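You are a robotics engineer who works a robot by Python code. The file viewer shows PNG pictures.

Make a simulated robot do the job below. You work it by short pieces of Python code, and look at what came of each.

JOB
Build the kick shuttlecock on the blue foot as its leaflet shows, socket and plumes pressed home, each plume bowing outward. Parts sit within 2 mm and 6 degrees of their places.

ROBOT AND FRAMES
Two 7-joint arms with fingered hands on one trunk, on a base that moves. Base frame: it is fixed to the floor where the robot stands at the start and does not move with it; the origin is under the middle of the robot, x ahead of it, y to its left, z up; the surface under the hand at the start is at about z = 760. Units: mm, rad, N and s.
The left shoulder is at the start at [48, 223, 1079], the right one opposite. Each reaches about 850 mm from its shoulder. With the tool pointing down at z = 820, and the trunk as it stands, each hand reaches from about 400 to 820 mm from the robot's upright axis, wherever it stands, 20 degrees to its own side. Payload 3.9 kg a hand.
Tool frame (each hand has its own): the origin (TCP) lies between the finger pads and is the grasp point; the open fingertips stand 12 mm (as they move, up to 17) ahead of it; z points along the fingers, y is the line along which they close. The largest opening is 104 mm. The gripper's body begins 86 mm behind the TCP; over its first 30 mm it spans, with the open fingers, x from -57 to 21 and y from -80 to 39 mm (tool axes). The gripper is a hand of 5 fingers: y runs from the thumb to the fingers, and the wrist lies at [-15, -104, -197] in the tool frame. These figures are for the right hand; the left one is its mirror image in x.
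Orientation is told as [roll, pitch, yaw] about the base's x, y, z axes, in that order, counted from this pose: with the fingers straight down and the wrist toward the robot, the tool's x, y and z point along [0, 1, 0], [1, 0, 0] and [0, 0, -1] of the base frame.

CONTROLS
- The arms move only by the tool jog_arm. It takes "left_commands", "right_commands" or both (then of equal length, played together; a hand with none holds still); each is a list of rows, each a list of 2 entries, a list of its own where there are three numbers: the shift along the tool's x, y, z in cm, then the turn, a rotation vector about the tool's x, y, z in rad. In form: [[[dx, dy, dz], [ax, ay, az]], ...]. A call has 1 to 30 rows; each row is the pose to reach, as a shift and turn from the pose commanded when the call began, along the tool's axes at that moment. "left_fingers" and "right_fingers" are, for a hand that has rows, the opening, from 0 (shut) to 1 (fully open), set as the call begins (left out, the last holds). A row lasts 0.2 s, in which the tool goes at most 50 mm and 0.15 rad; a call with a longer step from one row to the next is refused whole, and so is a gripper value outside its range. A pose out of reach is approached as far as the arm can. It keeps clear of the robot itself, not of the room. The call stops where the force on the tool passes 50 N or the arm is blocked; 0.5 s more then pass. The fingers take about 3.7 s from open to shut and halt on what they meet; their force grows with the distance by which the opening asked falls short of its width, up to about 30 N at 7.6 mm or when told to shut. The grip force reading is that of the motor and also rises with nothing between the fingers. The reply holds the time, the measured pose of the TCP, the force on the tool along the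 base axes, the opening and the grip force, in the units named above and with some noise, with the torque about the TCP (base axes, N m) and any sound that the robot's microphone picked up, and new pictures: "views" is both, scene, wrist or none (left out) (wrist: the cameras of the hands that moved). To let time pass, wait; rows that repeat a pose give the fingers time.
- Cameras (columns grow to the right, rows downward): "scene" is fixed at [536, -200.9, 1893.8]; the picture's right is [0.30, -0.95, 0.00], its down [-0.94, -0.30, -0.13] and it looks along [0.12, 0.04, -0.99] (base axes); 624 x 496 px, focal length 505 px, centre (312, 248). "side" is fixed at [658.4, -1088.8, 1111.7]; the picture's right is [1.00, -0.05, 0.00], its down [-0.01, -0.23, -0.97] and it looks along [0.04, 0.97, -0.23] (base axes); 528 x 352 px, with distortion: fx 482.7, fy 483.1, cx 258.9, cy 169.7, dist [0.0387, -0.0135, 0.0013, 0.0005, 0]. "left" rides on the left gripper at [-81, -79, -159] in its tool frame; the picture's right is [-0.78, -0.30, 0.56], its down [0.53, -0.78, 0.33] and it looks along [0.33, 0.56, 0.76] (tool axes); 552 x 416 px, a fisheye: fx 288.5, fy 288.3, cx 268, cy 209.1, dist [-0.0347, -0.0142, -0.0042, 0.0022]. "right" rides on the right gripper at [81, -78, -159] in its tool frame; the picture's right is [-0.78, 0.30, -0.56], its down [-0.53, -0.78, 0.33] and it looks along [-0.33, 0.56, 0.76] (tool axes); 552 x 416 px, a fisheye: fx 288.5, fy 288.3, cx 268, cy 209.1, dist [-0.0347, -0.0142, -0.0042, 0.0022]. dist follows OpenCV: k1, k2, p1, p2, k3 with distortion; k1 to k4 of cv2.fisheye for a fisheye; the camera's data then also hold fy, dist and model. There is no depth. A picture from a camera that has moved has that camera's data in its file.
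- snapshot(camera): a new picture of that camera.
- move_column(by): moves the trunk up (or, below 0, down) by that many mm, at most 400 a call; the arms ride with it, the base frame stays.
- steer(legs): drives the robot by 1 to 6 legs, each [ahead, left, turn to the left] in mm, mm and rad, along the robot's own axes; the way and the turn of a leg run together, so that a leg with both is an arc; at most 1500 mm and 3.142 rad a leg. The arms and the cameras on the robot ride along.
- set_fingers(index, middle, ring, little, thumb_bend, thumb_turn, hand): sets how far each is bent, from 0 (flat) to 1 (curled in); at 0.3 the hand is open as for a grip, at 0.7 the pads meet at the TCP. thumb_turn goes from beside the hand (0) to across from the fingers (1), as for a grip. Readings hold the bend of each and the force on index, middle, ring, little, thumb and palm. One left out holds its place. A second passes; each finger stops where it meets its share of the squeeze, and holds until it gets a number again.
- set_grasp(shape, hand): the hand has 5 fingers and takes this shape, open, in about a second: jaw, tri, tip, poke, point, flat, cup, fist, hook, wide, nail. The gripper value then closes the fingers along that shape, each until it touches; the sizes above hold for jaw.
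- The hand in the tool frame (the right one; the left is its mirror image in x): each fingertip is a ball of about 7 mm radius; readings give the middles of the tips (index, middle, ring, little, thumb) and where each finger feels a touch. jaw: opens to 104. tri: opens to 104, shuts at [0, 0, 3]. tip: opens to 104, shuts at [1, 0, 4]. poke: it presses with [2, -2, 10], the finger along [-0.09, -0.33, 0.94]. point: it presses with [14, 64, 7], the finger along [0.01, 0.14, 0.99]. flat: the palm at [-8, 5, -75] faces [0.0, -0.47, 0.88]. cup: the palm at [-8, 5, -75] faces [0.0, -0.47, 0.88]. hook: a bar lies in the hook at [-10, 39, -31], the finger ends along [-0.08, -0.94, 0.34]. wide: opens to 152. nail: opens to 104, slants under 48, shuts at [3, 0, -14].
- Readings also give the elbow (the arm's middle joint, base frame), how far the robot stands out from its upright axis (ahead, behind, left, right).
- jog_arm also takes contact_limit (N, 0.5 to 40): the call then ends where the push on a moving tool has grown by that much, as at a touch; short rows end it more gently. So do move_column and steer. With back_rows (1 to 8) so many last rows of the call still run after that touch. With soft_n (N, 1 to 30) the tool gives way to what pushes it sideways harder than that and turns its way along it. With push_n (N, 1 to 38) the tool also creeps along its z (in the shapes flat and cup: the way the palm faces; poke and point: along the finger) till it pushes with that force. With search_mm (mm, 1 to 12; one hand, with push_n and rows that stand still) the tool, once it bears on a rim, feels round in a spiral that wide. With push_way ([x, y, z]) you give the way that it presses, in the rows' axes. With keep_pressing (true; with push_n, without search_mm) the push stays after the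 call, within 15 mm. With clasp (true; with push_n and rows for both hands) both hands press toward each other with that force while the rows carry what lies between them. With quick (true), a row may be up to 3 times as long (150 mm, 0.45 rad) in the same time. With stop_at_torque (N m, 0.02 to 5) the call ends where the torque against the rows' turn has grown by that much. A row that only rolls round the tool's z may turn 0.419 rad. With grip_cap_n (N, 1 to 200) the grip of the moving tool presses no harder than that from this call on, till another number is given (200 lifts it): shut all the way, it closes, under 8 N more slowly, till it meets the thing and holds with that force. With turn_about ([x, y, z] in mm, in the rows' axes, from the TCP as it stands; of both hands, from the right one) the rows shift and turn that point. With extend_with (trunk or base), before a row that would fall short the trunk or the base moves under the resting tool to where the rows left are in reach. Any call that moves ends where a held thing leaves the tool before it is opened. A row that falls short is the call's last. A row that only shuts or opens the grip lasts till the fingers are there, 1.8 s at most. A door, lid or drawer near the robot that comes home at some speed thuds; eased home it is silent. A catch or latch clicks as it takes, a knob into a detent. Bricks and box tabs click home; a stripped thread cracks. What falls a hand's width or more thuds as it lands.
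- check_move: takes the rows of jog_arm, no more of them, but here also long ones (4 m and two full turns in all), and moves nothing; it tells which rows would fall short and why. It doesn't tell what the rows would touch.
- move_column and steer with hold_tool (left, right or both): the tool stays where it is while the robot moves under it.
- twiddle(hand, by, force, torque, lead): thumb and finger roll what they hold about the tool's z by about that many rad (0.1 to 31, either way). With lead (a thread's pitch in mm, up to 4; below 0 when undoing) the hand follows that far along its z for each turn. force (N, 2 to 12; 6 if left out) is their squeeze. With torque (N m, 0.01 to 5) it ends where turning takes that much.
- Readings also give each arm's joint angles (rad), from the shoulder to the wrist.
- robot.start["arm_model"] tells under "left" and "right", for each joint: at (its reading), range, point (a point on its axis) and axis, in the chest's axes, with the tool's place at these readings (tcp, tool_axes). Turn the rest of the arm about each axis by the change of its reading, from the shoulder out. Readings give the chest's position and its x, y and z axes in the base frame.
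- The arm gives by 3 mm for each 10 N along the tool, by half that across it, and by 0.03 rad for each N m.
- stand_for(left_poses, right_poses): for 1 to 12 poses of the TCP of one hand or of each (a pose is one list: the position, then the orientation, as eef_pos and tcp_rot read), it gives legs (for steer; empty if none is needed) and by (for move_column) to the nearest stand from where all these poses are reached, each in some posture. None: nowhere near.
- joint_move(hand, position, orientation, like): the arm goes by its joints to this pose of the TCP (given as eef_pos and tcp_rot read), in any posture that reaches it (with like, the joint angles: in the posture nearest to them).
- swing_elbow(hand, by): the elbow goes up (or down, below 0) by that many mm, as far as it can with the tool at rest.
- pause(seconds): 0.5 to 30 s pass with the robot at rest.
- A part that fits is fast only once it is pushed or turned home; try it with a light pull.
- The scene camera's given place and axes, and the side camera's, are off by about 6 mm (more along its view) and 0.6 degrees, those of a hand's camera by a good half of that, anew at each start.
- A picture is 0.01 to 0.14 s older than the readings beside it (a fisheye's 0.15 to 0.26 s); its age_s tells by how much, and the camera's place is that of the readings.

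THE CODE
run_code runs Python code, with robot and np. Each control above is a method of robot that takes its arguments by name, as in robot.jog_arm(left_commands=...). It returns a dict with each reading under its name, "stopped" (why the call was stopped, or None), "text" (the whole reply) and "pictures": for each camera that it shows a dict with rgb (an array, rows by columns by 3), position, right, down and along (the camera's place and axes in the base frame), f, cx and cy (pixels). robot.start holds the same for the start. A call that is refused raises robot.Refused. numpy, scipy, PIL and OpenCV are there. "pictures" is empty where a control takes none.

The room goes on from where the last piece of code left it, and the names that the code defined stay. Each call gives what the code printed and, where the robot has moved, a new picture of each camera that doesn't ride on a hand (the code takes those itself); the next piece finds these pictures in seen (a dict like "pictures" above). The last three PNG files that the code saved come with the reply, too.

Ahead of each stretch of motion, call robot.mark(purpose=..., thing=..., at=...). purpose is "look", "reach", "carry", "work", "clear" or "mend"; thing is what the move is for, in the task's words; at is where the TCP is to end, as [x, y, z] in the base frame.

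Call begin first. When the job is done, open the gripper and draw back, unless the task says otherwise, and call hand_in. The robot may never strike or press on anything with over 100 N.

Request:
begin()

```text
The code runs in /workdir/runs/start0.
clock: 0.0
left_eef_pos: [449.7, 212.3, 1030.2]
left_tcp_rot: [-0.001, 0.002, 0.0]
left_ft_force: [-0.3, 0.2, 0.9]
left_ft_torque: [0.03, 0.01, 0.01]
left_grip_width: 103.8
left_grasp_force: 0.1
left_shape: jaw
left_bend: [0.3, 0.3, 0.3, 0.3, 0.3, 0.97]
left_finger forces: [0.0, 0.0, 0.1, 0.1, 0.0, 0.0]
left_fingertips: [[-5.7, 57.4, 2.4], [11.4, 58.7, 4.0], [27.6, 60.1, 0.8], [42.7, 57.3, -19.0], [-0.4, -59.1, 2.0]]
left_joint angles: [1.431, 0.798, -0.66, 2.169, 1.134, -2.007, 0.986]
left_elbow: [279.9, 449.2, 1030.2]
right_eef_pos: [546.8, -229.7, 1013.4]
right_tcp_rot: [0.001, 0.002, 0.001]
right_ft_force: [0.8, 0.1, 0.3]
right_ft_torque: [0.03, 0.03, -0.01]
right_grip_width: 103.7
right_grasp_force: 0.0
right_shape: jaw
right_bend: [0.3, 0.3, 0.3, 0.3, 0.3, 0.97]
right_finger forces: [0.1, 0.0, 0.0, 0.0, 0.1, 0.0]
right_fingertips: [[5.9, 58.1, 3.1], [-11.7, 59.4, 3.6], [-28.4, 59.0, 0.0], [-42.7, 56.8, -19.1], [0.6, -59.5, 2.2]]
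right_joint angles: [1.517, 0.794, -0.874, 1.831, -2.094, 1.731, -2.349]
right_elbow: [285.5, -445.4, 1046.6]
trunk travel left (down, up): [-200.0, 191.0]
robot x, y, heading: [-1.3, -2.0, 0.003]
stands out: [624.0, 414.0, 526.0, 526.0]
chest position: [10.2, 0.0, 1084.0]
chest axes: [[0.9912, 0.0, -0.1325], [0.0, 1.0, 0.0], [0.1325, 0.0, 0.9912]]
at 0 s; pictures: scene, side
```

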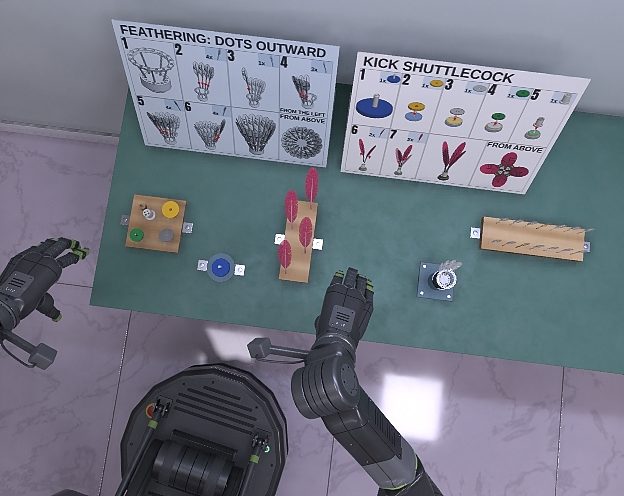

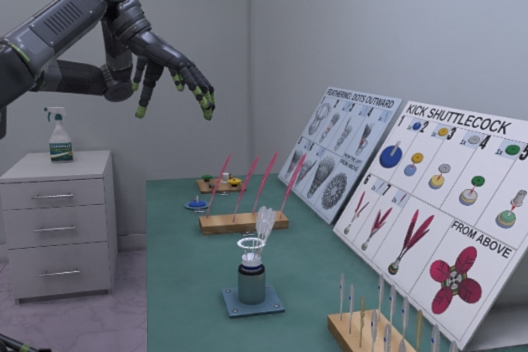

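```python
import cv2, os
from PIL import Image
print(robot.start.keys())
P=robot.start['pictures']
for k,v in P.items():
    print(k,{a:(b if a!='rgb' else b.shape) for a,b in v.items()})
def crop(p,box,s,name):
    im=Image.fromarray(p['rgb'] if isinstance(p,dict) else p).crop(box)
    im=im.resize((int(im.width*s),int(im.height*s)),Image.LANCZOS); im.save(name)
crop(P['scene'],(330,40,600,205),5,'a.png')
crop(P['scene'],(110,155,340,300),6,'b.png')
crop(P['side'],(320,90,528,352),4.5,'c.png')
print(robot.start['arm_model'])
```

```text
dict_keys(['stopped', 'text', 'clock', 'left_eef_pos', 'left_tcp_rot', 'left_ft_force', 'left_ft_torque', 'left_grip_width', 'left_grasp_force', 'left_shape', 'left_bend', 'left_finger forces', 'left_fingertips', 'left_joint angles', 'left_elbow', 'right_eef_pos', 'right_tcp_rot', 'right_ft_force', 'right_ft_torque', 'right_grip_width', 'right_grasp_force', 'right_shape', 'right_bend', 'right_finger forces', 'right_fingertips', 'right_joint angles', 'right_elbow', 'trunk travel left (down, up)', 'robot x, y, heading', 'stands out', 'chest position', 'chest axes', 'pictures', 'arm_model'])
scene {'position': array([ 536. , -200.9, 1893.8]), 'right': array([ 0.3032, -0.9529,  0.    ]), 'down': array([-0.9448, -0.3006, -0.1306]), 'along': array([ 0.1244,  0.0396, -0.9914]), 'f': 504.7, 'cx': 312.0, 'cy': 248.0, 'age_s': 0.028, 'rgb': (496, 624, 3)}
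right {'position': array([ 469.8, -147.3, 1172. ]), 'right': array([ 0.2971, -0.776 ,  0.5564]), 'down': array([-0.7767, -0.5353, -0.3318]), 'along': array([ 0.5553, -0.3336, -0.7617]), 'f': 288.5, 'cx': 268.0, 'cy': 209.1, 'fy': 288.3, 'dist': array([-0.0347, -0.0142, -0.0042,  0.0022]), 'model': 'fisheye', 'age_s': 0.212, 'rgb': (416, 552, 3)}
left {'position': array([ 371.9,  130.5, 1188.5]), 'right': array([-0.2952, -0.7758, -0.5577]), 'down': array([-0.7769,  0.5347, -0.3326]), 'along': array([ 0.5562,  0.335 , -0.7605]), 'f': 288.5, 'cx': 268.0, 'cy': 209.1, 'fy': 288.3, 'dist': array([-0.0347, -0.0142, -0.0042,  0.0022]), 'model': 'fisheye', 'age_s': 0.218, 'rgb': (416, 552, 3)}
side {'position': array([  658.4, -1088.8,  1111.7]), 'right': array([ 0.999 , -0.0455,  0.    ]), 'down': array([-0.0104, -0.2289, -0.9734]), 'along': array([ 0.0443,  0.9724, -0.2292]), 'f': 482.7, 'cx': 258.9, 'cy': 169.7, 'fy': 483.1, 'dist': array([ 0.0387, -0.0135,  0.0013,  0.0005,  0.    ]), 'model': 'radial', 'age_s': 0.031, 'rgb': (352, 528, 3)}
{'left': {'at': [1.43204, 0.79814, -0.65904, 2.16857, 1.13481, -2.00643, 0.98681], 'range': [[-1.15192, 2.96706], [-0.40143, 2.56563], [-2.56563, 2.56563], [0.03491, 2.51327], [-2.86234, 2.86234], [-2.00713, 2.00713], [-3.00197, 3.00197]], 'point': [[38.0, 153.6, 0.4], [38.0, 223.1, 0.4], [105.9, 293.5, -8.9], [275.3, 449.1, -16.3], [298.6, 382.9, 53.3], [310.7, 227.4, 187.2], [349.4, 227.4, 148.1]], 'axis': [[0.0, -1.0, 0.0], [0.1366, 0.0, 0.9906], [-0.6915, -0.716, 0.0954], [0.4771, -0.5519, -0.6839], [-0.059, 0.7563, -0.6515], [-0.5933, -0.5514, -0.5864], [-0.7029, 0.0, 0.7113]], 'slides': [False, False, False, False, False, False, False], 'tcp': [440.5, 212.4, 5.7], 'tool_axes': [[-0.0001, 1.0, -0.0001], [0.9911, 0.0001, 0.1334], [0.1334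, -0.0001, -0.9911]]}, 'right': {'at': [1.51704, 0.795, -0.87493, 1.83068, -2.0937, 1.73084, -2.34939], 'range': [[-1.15192, 2.96706], [-0.40143, 2.56563], [-2.56563, 2.56563], [0.03491, 2.51327], [-2.86234, 2.86234], [-2.00713, 2.00713], [-3.00197, 3.00197]], 'point': [[38.0, -153.5, 0.4], [38.0, -223.0, 0.4], [106.7, -293.2, -3.1], [278.7, -446.1, 0.8], [332.1, -389.1, 61.3], [410.5, -244.6, 184.8], [449.1, -244.6, 145.7]], 'axis': [[0.0, -1.0, 0.0], [-0.0519, 0.0, -0.9987], [0.6994, -0.7138, -0.0363], [-0.4172, -0.449, 0.7902], [0.3812, 0.7028, 0.6006], [-0.5065, 0.7022, -0.5003], [0.7027, 0.0, -0.7114]], 'slides': [False, False, False, False, False, False, False], 'tcp': [540.2, -229.6, 3.2], 'tool_axes': [[0.0, 1.0, 0.0], [0.9911, 0.0, 0.1331], [0.1331, 0.0, -0.9911]]}}
at 0 s; pictures: a.png, b.png, c.png
```

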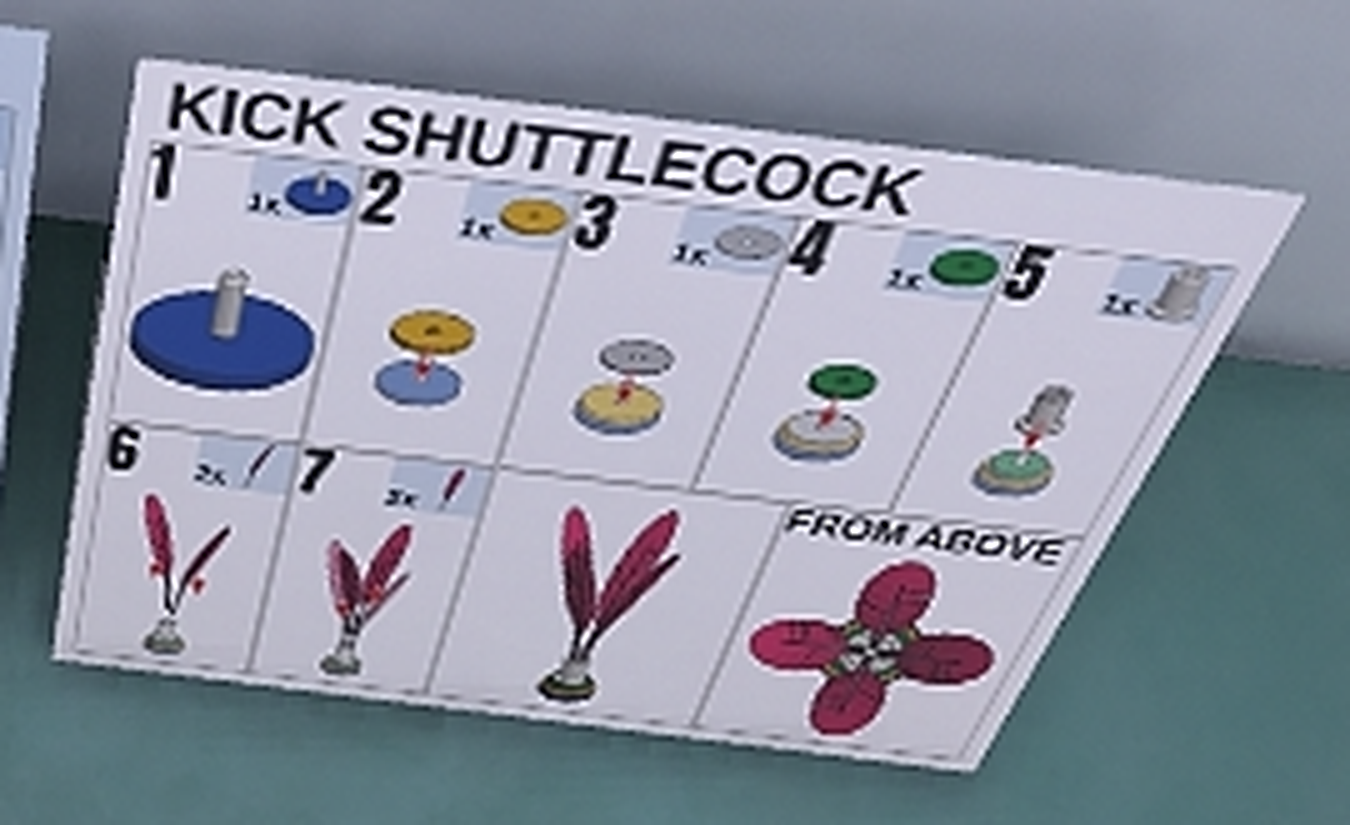

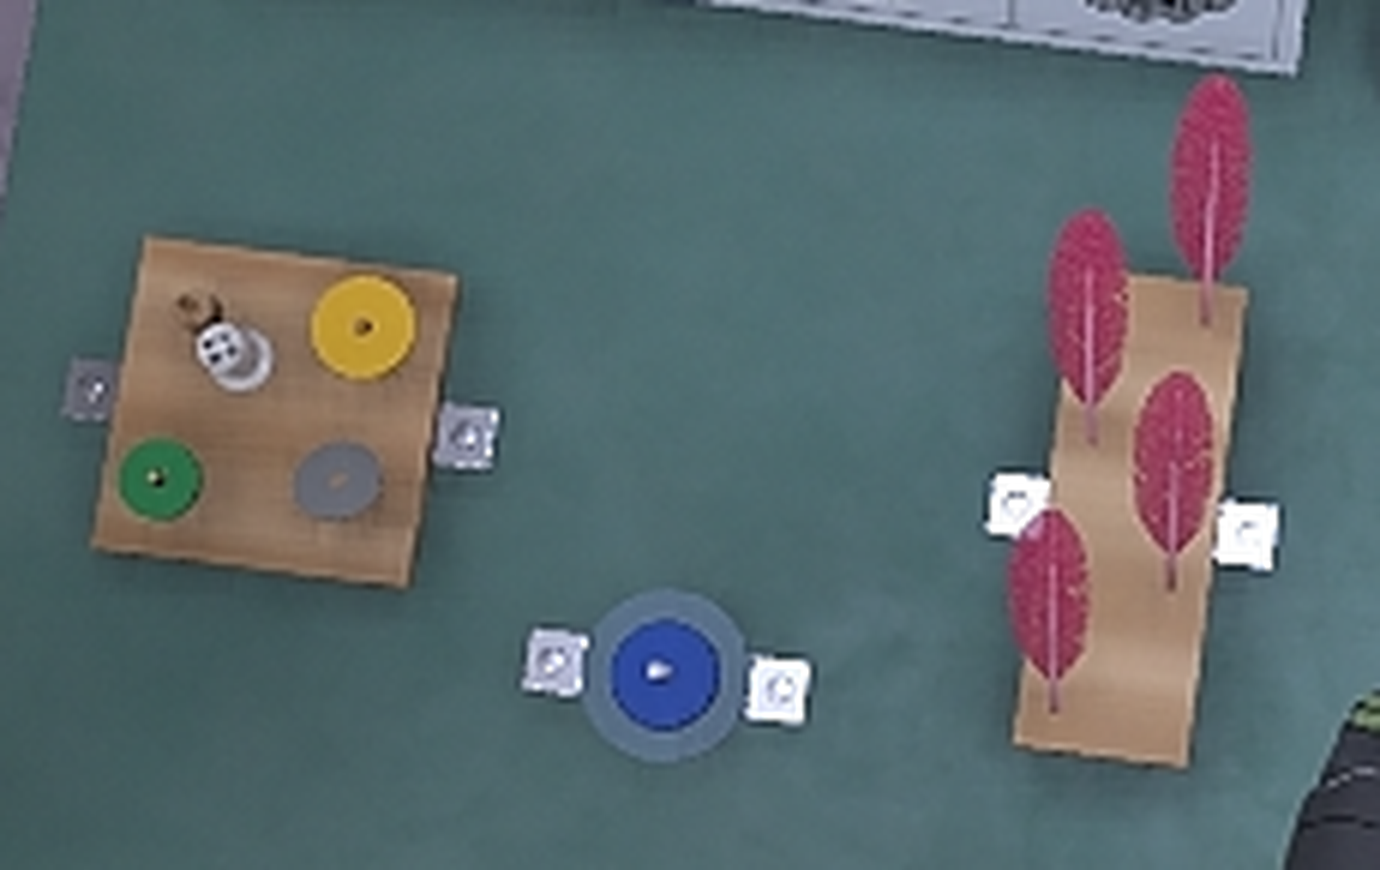

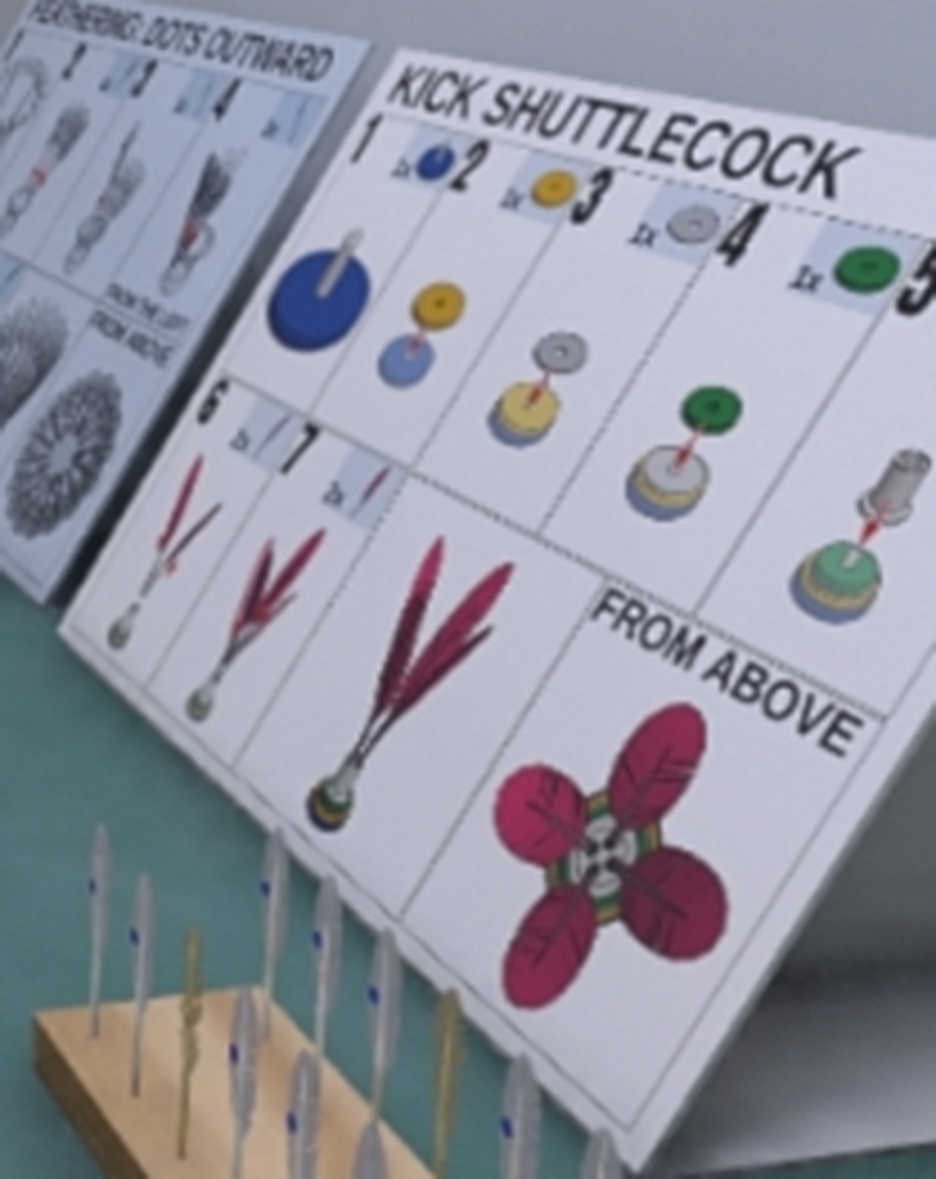

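```python
crop(P['side'],(170,140,320,245),9,'a.png')
crop(P['left'],(0,0,552,416),2.5,'b.png')
crop(P['right'],(0,0,552,416),2.5,'c.png')
```

```text
at 0 s; pictures: a.png, b.png, c.png
```

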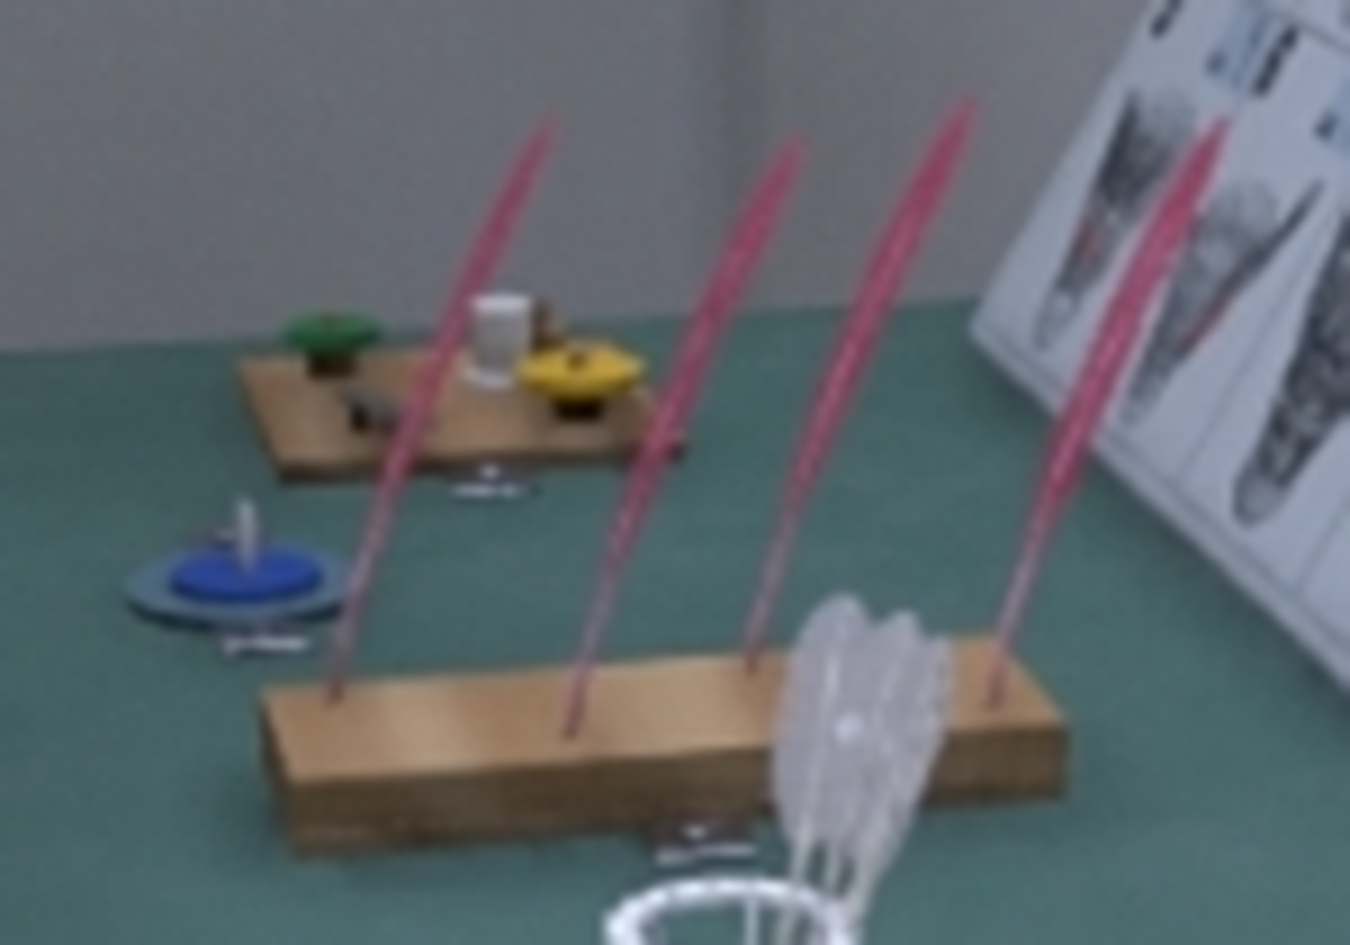

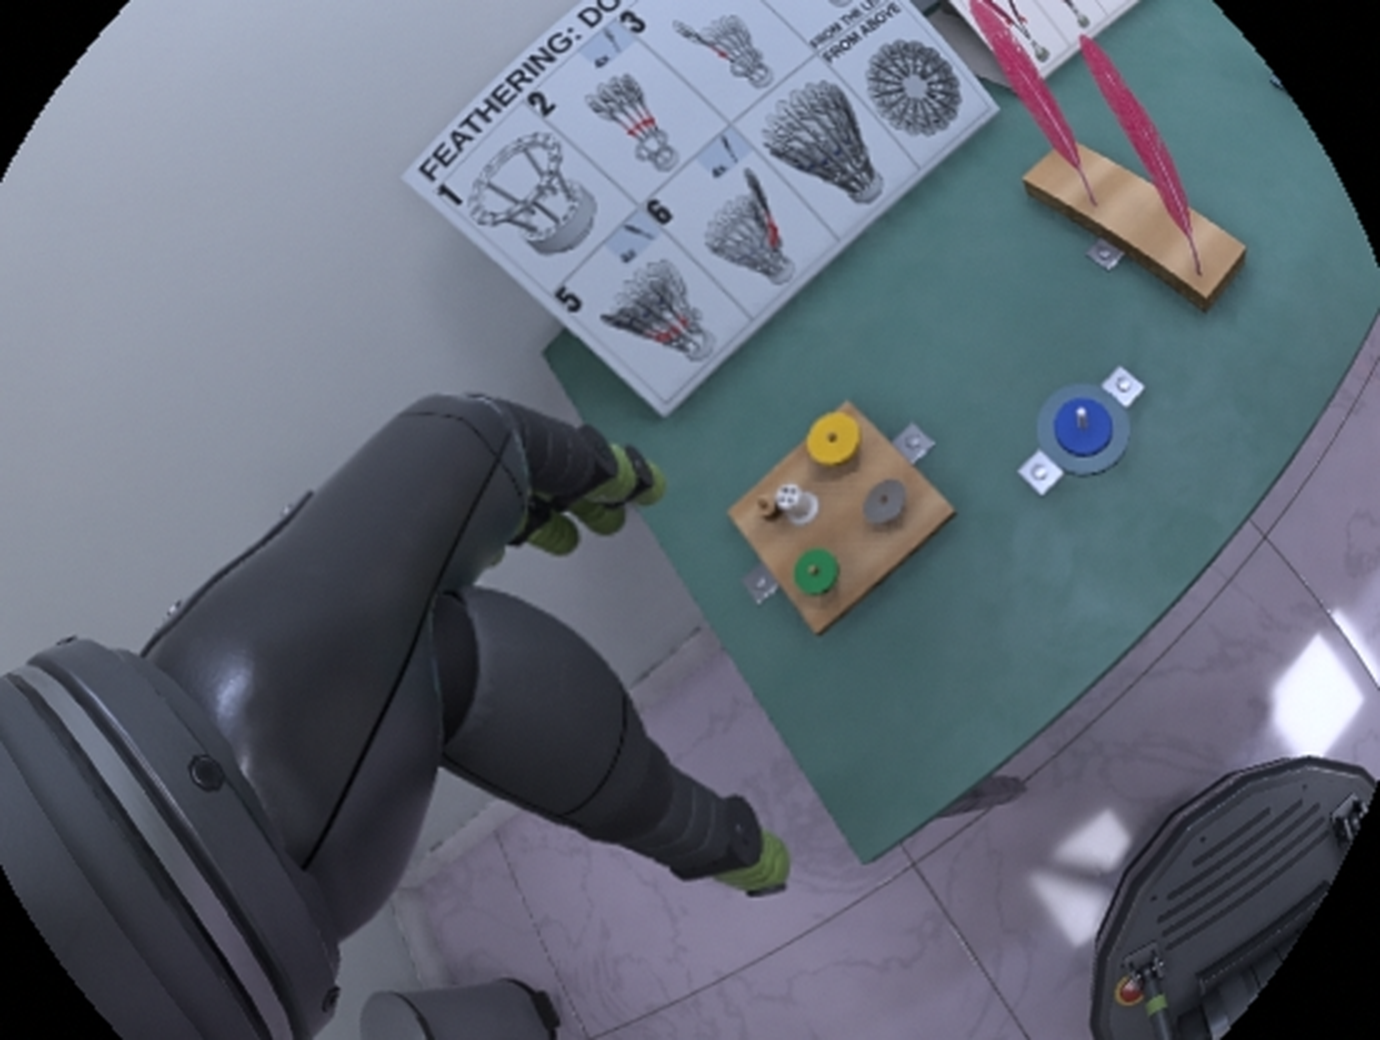

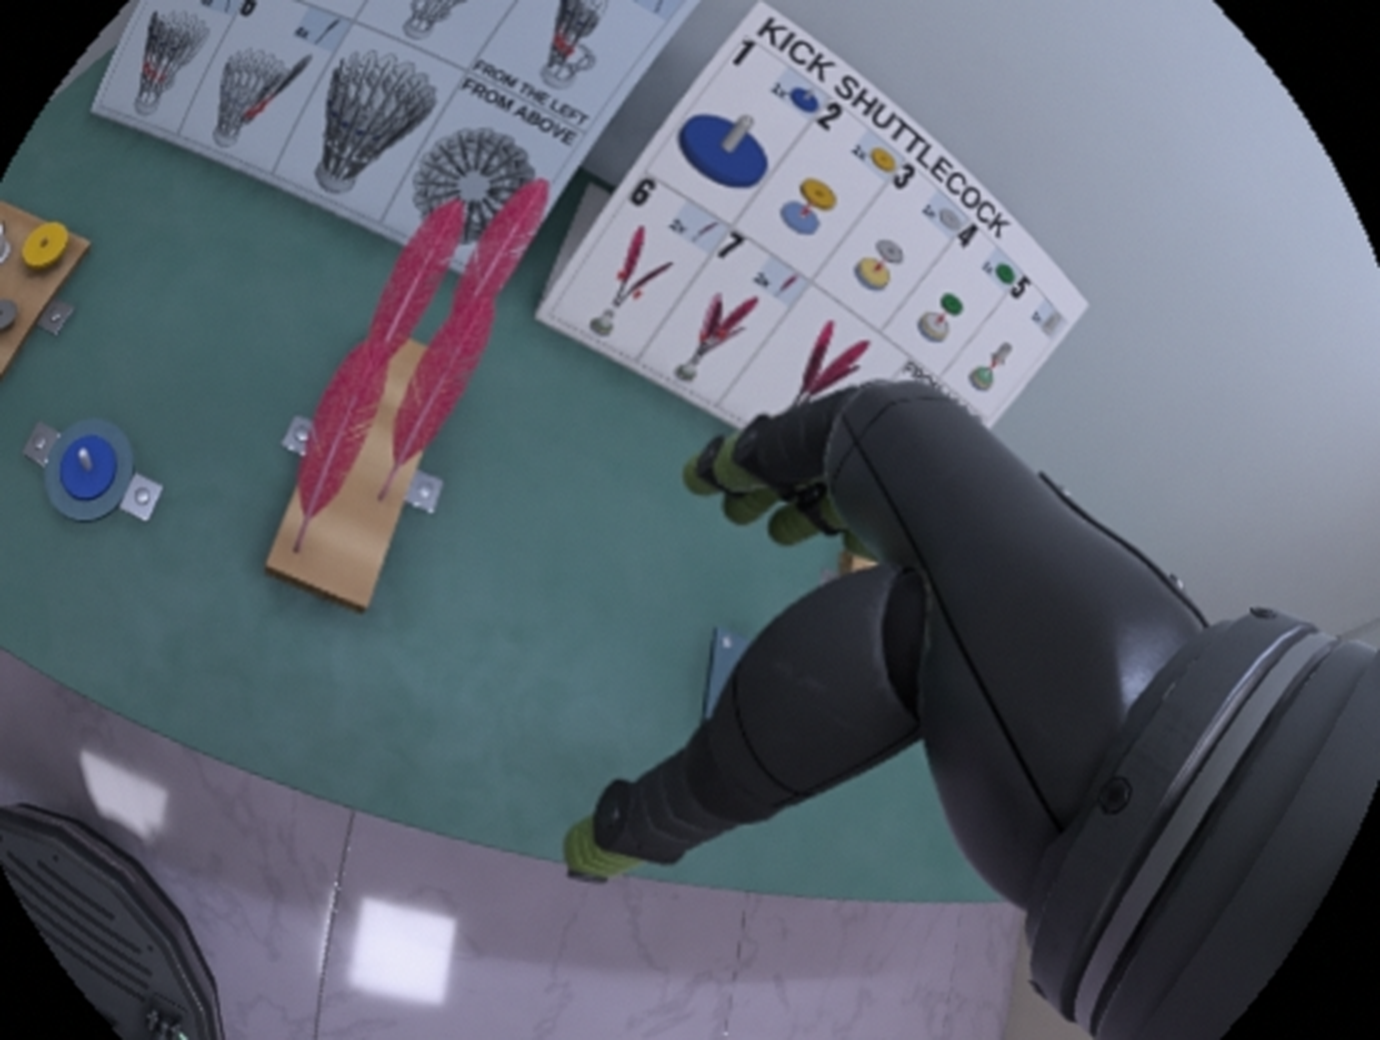

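```python
from scipy.spatial.transform import Rotation as Rot
from scipy.optimize import least_squares
import time
def camR(p): return np.array([p['right'],p['down'],p['along']]).T
def proj(p,X):
    X=np.atleast_2d(np.array(X,float)); c=(X-p['position'])@camR(p)
    fx=p['f']; fy=p.get('fy',fx); m=p.get('model')
    if m=='fisheye':
        r=np.hypot(c[:,0],c[:,1]); th=np.arctan2(r,c[:,2]); k=p['dist']
        td=th*(1+k[0]*th**2+k[1]*th**4+k[2]*th**6+k[3]*th**8)
        x=c[:,0]/np.maximum(r,1e-9)*td; y=c[:,1]/np.maximum(r,1e-9)*td
    else:
        x=c[:,0]/c[:,2]; y=c[:,1]/c[:,2]
        if m=='radial':
            k1,k2,p1,p2,k3=p['dist']; r2=x*x+y*y; g=1+k1*r2+k2*r2**2+k3*r2**3
            x,y=x*g+2*p1*x*y+p2*(r2+2*x*x), y*g+p1*(r2+2*y*y)+2*p2*x*y
    return np.stack([fx*x+p['cx'],fy*y+p['cy']],1)
def ray(p,uv):
    fx=p['f']; fy=p.get('fy',fx); m=p.get('model')
    x=(uv[0]-p['cx'])/fx; y=(uv[1]-p['cy'])/fy
    if m=='fisheye':
        td=np.hypot(x,y); th=td; k=p['dist']
        for _ in range(30): th=td/(1+k[0]*th**2+k[1]*th**4+k[2]*th**6+k[3]*th**8)
        d=np.array([x/td*np.sin(th),y/td*np.sin(th),np.cos(th)])
    else:
        if m=='radial':
            K=np.array([[fx,0,p['cx']],[0,fy,p['cy']],[0,0,1]])
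            x,y=cv2.undistortPoints(np.array([[uv]],float),K,p['dist'])[0,0]
        d=np.array([x,y,1.]); d/=np.linalg.norm(d)
    return camR(p)@d
def onz(p,uv,z):
    d=ray(p,uv); return p['position']+d*(z-p['position'][2])/d[2]
def tri(obs):
    A=np.zeros((3,3)); b=np.zeros(3)
    for p,uv in obs:
        d=ray(p,uv); M=np.eye(3)-np.outer(d,d); A+=M; b+=M@p['position']
    X=np.linalg.solve(A,b)
    return X,[np.round(proj(p,X)[0]-uv,2) for p,uv in obs]
def snap(cam,n=6):
    ps=[robot.snapshot(camera=cam)['pictures'][cam] for _ in range(n)]
    p=dict(ps[-1]); p['f32']=np.mean([q['rgb'].astype(np.float32) for q in ps],0); p['rgb']=np.clip(p['f32']+.5,0,255).astype(np.uint8)
    for k in ['position','right','down','along']: p[k]=np.mean([q[k] for q in ps],0)
    return p
from PIL import ImageDraw
def zoom(p,box,s,name=None,pts=None,gamma=1.0,step=10,lines=None):
    a=p['rgb'] if isinstance(p,dict) else p
    if gamma!=1: a=(255*(a/255.)**gamma).astype(np.uint8)
    box=tuple(int(round(v)) for v in box)
    im=Image.fromarray(a).crop(box); im=im.resize((int(im.width*s),int(im.height*s)),Image.BICUBIC)
    d=ImageDraw.Draw(im)
    T=lambda u,v:((u-box[0]+.5)*s,(v-box[1]+.5)*s)
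    for u in range(-(-box[0]//step)*step,box[2],step):
        x=T(u,0)[0]; d.line([x,0,x,8],fill=(255,255,0)); d.text((x+2,8),str(u),fill=(255,255,0))
    for v in range(-(-box[1]//step)*step,box[3],step):
        y=T(0,v)[1]; d.line([0,y,8,y],fill=(255,255,0)); d.text((10,y-5),str(v),fill=(255,255,0))
    if pts is not None:
        for u,v in pts:
            x,y=T(u,v); d.ellipse([x-1.5,y-1.5,x+1.5,y+1.5],fill=(255,0,0))
    if lines is not None:
        for L in lines: d.line([T(u,v) for u,v in L],fill=(0,255,255))
    if name: im.save(name)
    return im
def sheet(ims,name,cols=None):
    cols=cols or len(ims); rows=-(-len(ims)//cols); w=max(i.width for i in ims); h=max(i.height for i in ims)
    S=Image.new('RGB',(w*cols,h*rows))
    for k,i in enumerate(ims): S.paste(i,((k%cols)*w,(k//cols)*h))
    S.save(name)
np.set_printoptions(suppress=True,precision=3,linewidth=160)
t=time.time()
r=robot.snapshot(camera='left'); print(r.keys(), r['text'], time.time()-t)
S0={c:snap(c,8) for c in ['scene','side','left','right']}
print(time.time()-t)
zoom(S0['left'],(280,140,470,265),7.5,'a.png')
zoom(S0['side'],(180,160,260,220),16,'b.png')
zoom(S0['scene'],(115,185,255,290),10,'c.png')
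```

```text
dict_keys(['stopped', 'text', 'taken', 'pictures']) taken 1.9130706787109375
16.357977628707886
at 0 s; pictures: a.png, b.png, c.png
```

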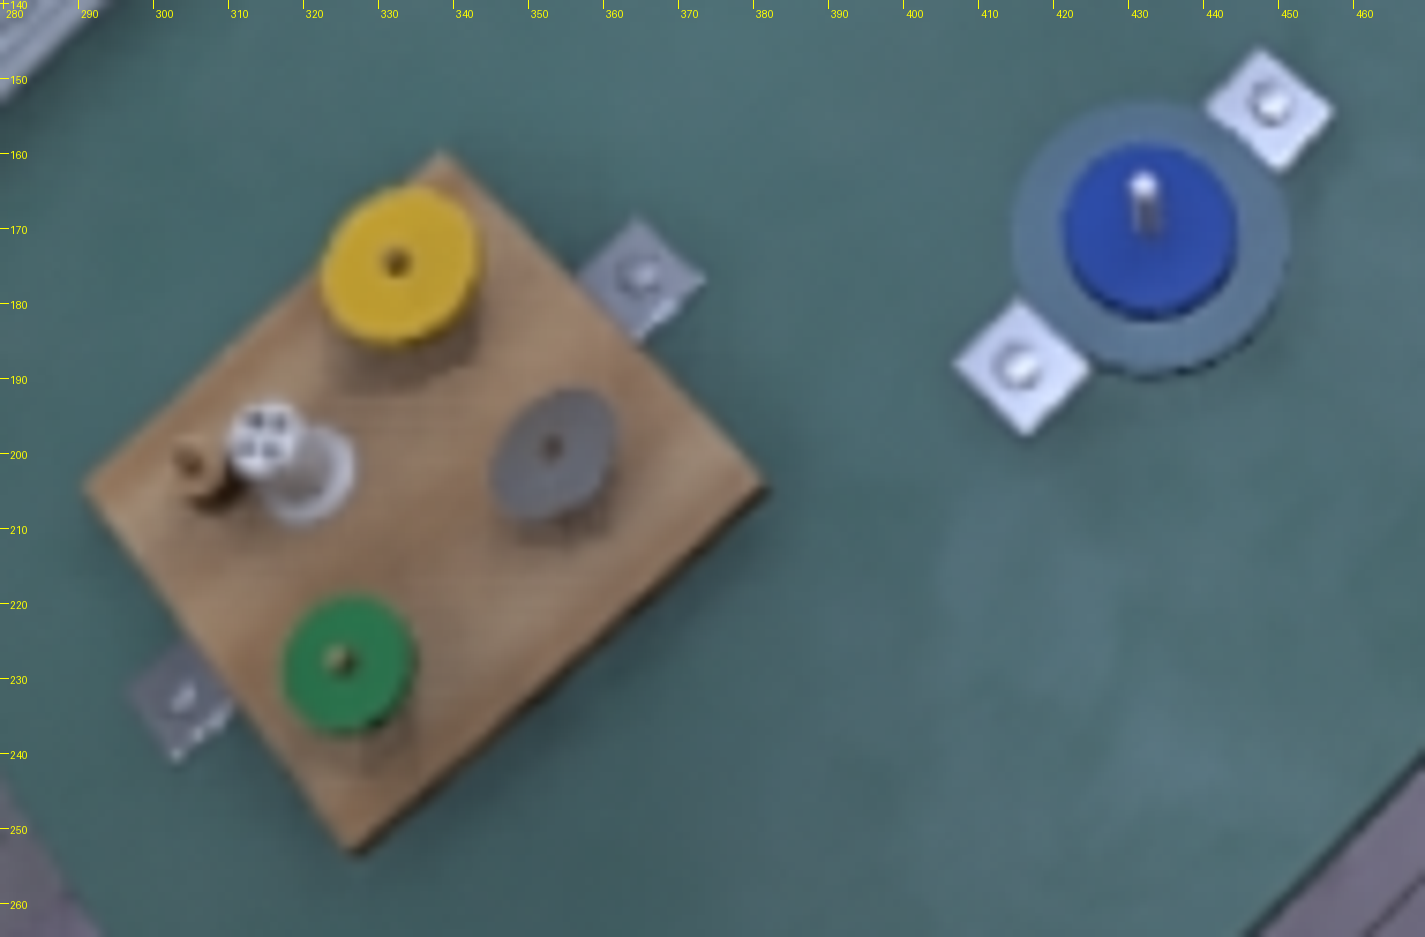

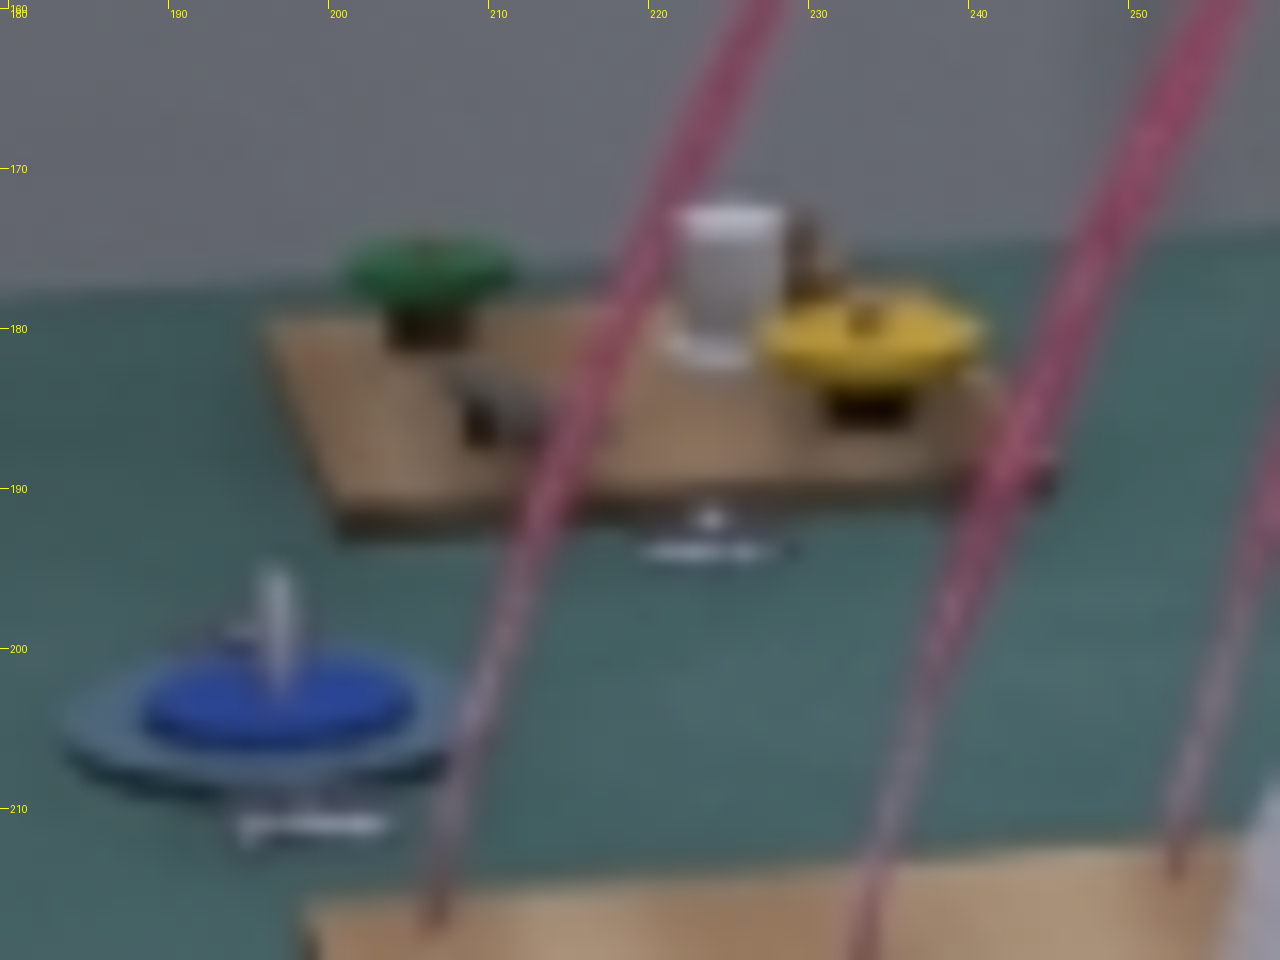

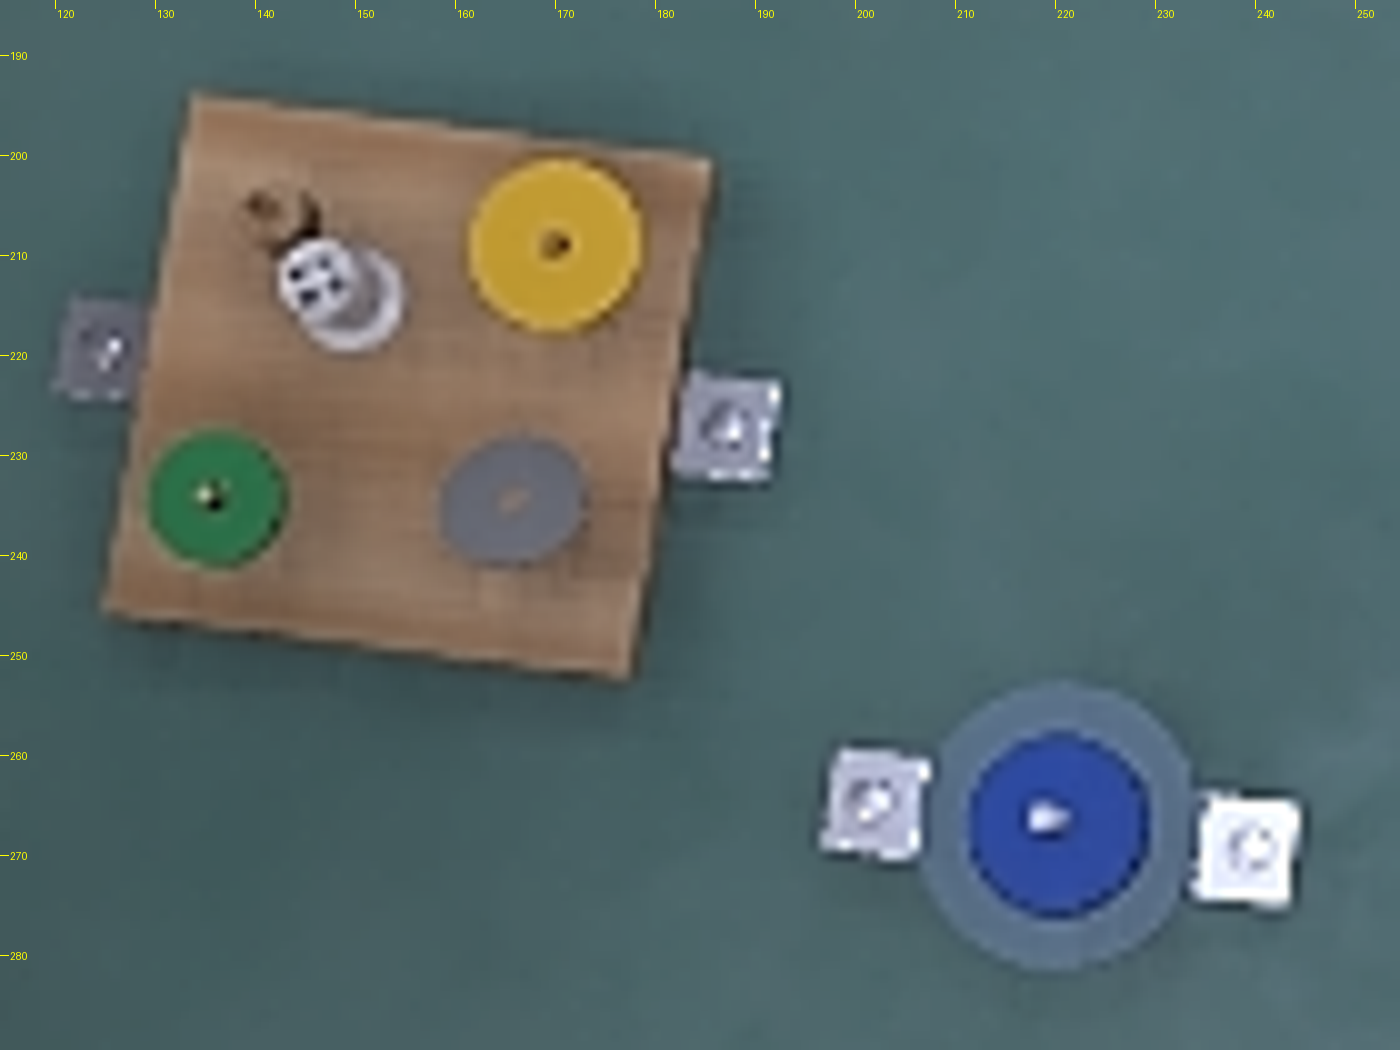

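```python
zoom(S0['right'],(0,60,230,255),6,'a.png')
zoom(S0['left'],(375,0,520,135),8,'b.png')
sheet([zoom(S0['scene'],(265,160,335,290),8),zoom(S0['side'],(190,145,315,245),8)],'c.png')
```

```text
at 0 s; pictures: a.png, b.png, c.png
```

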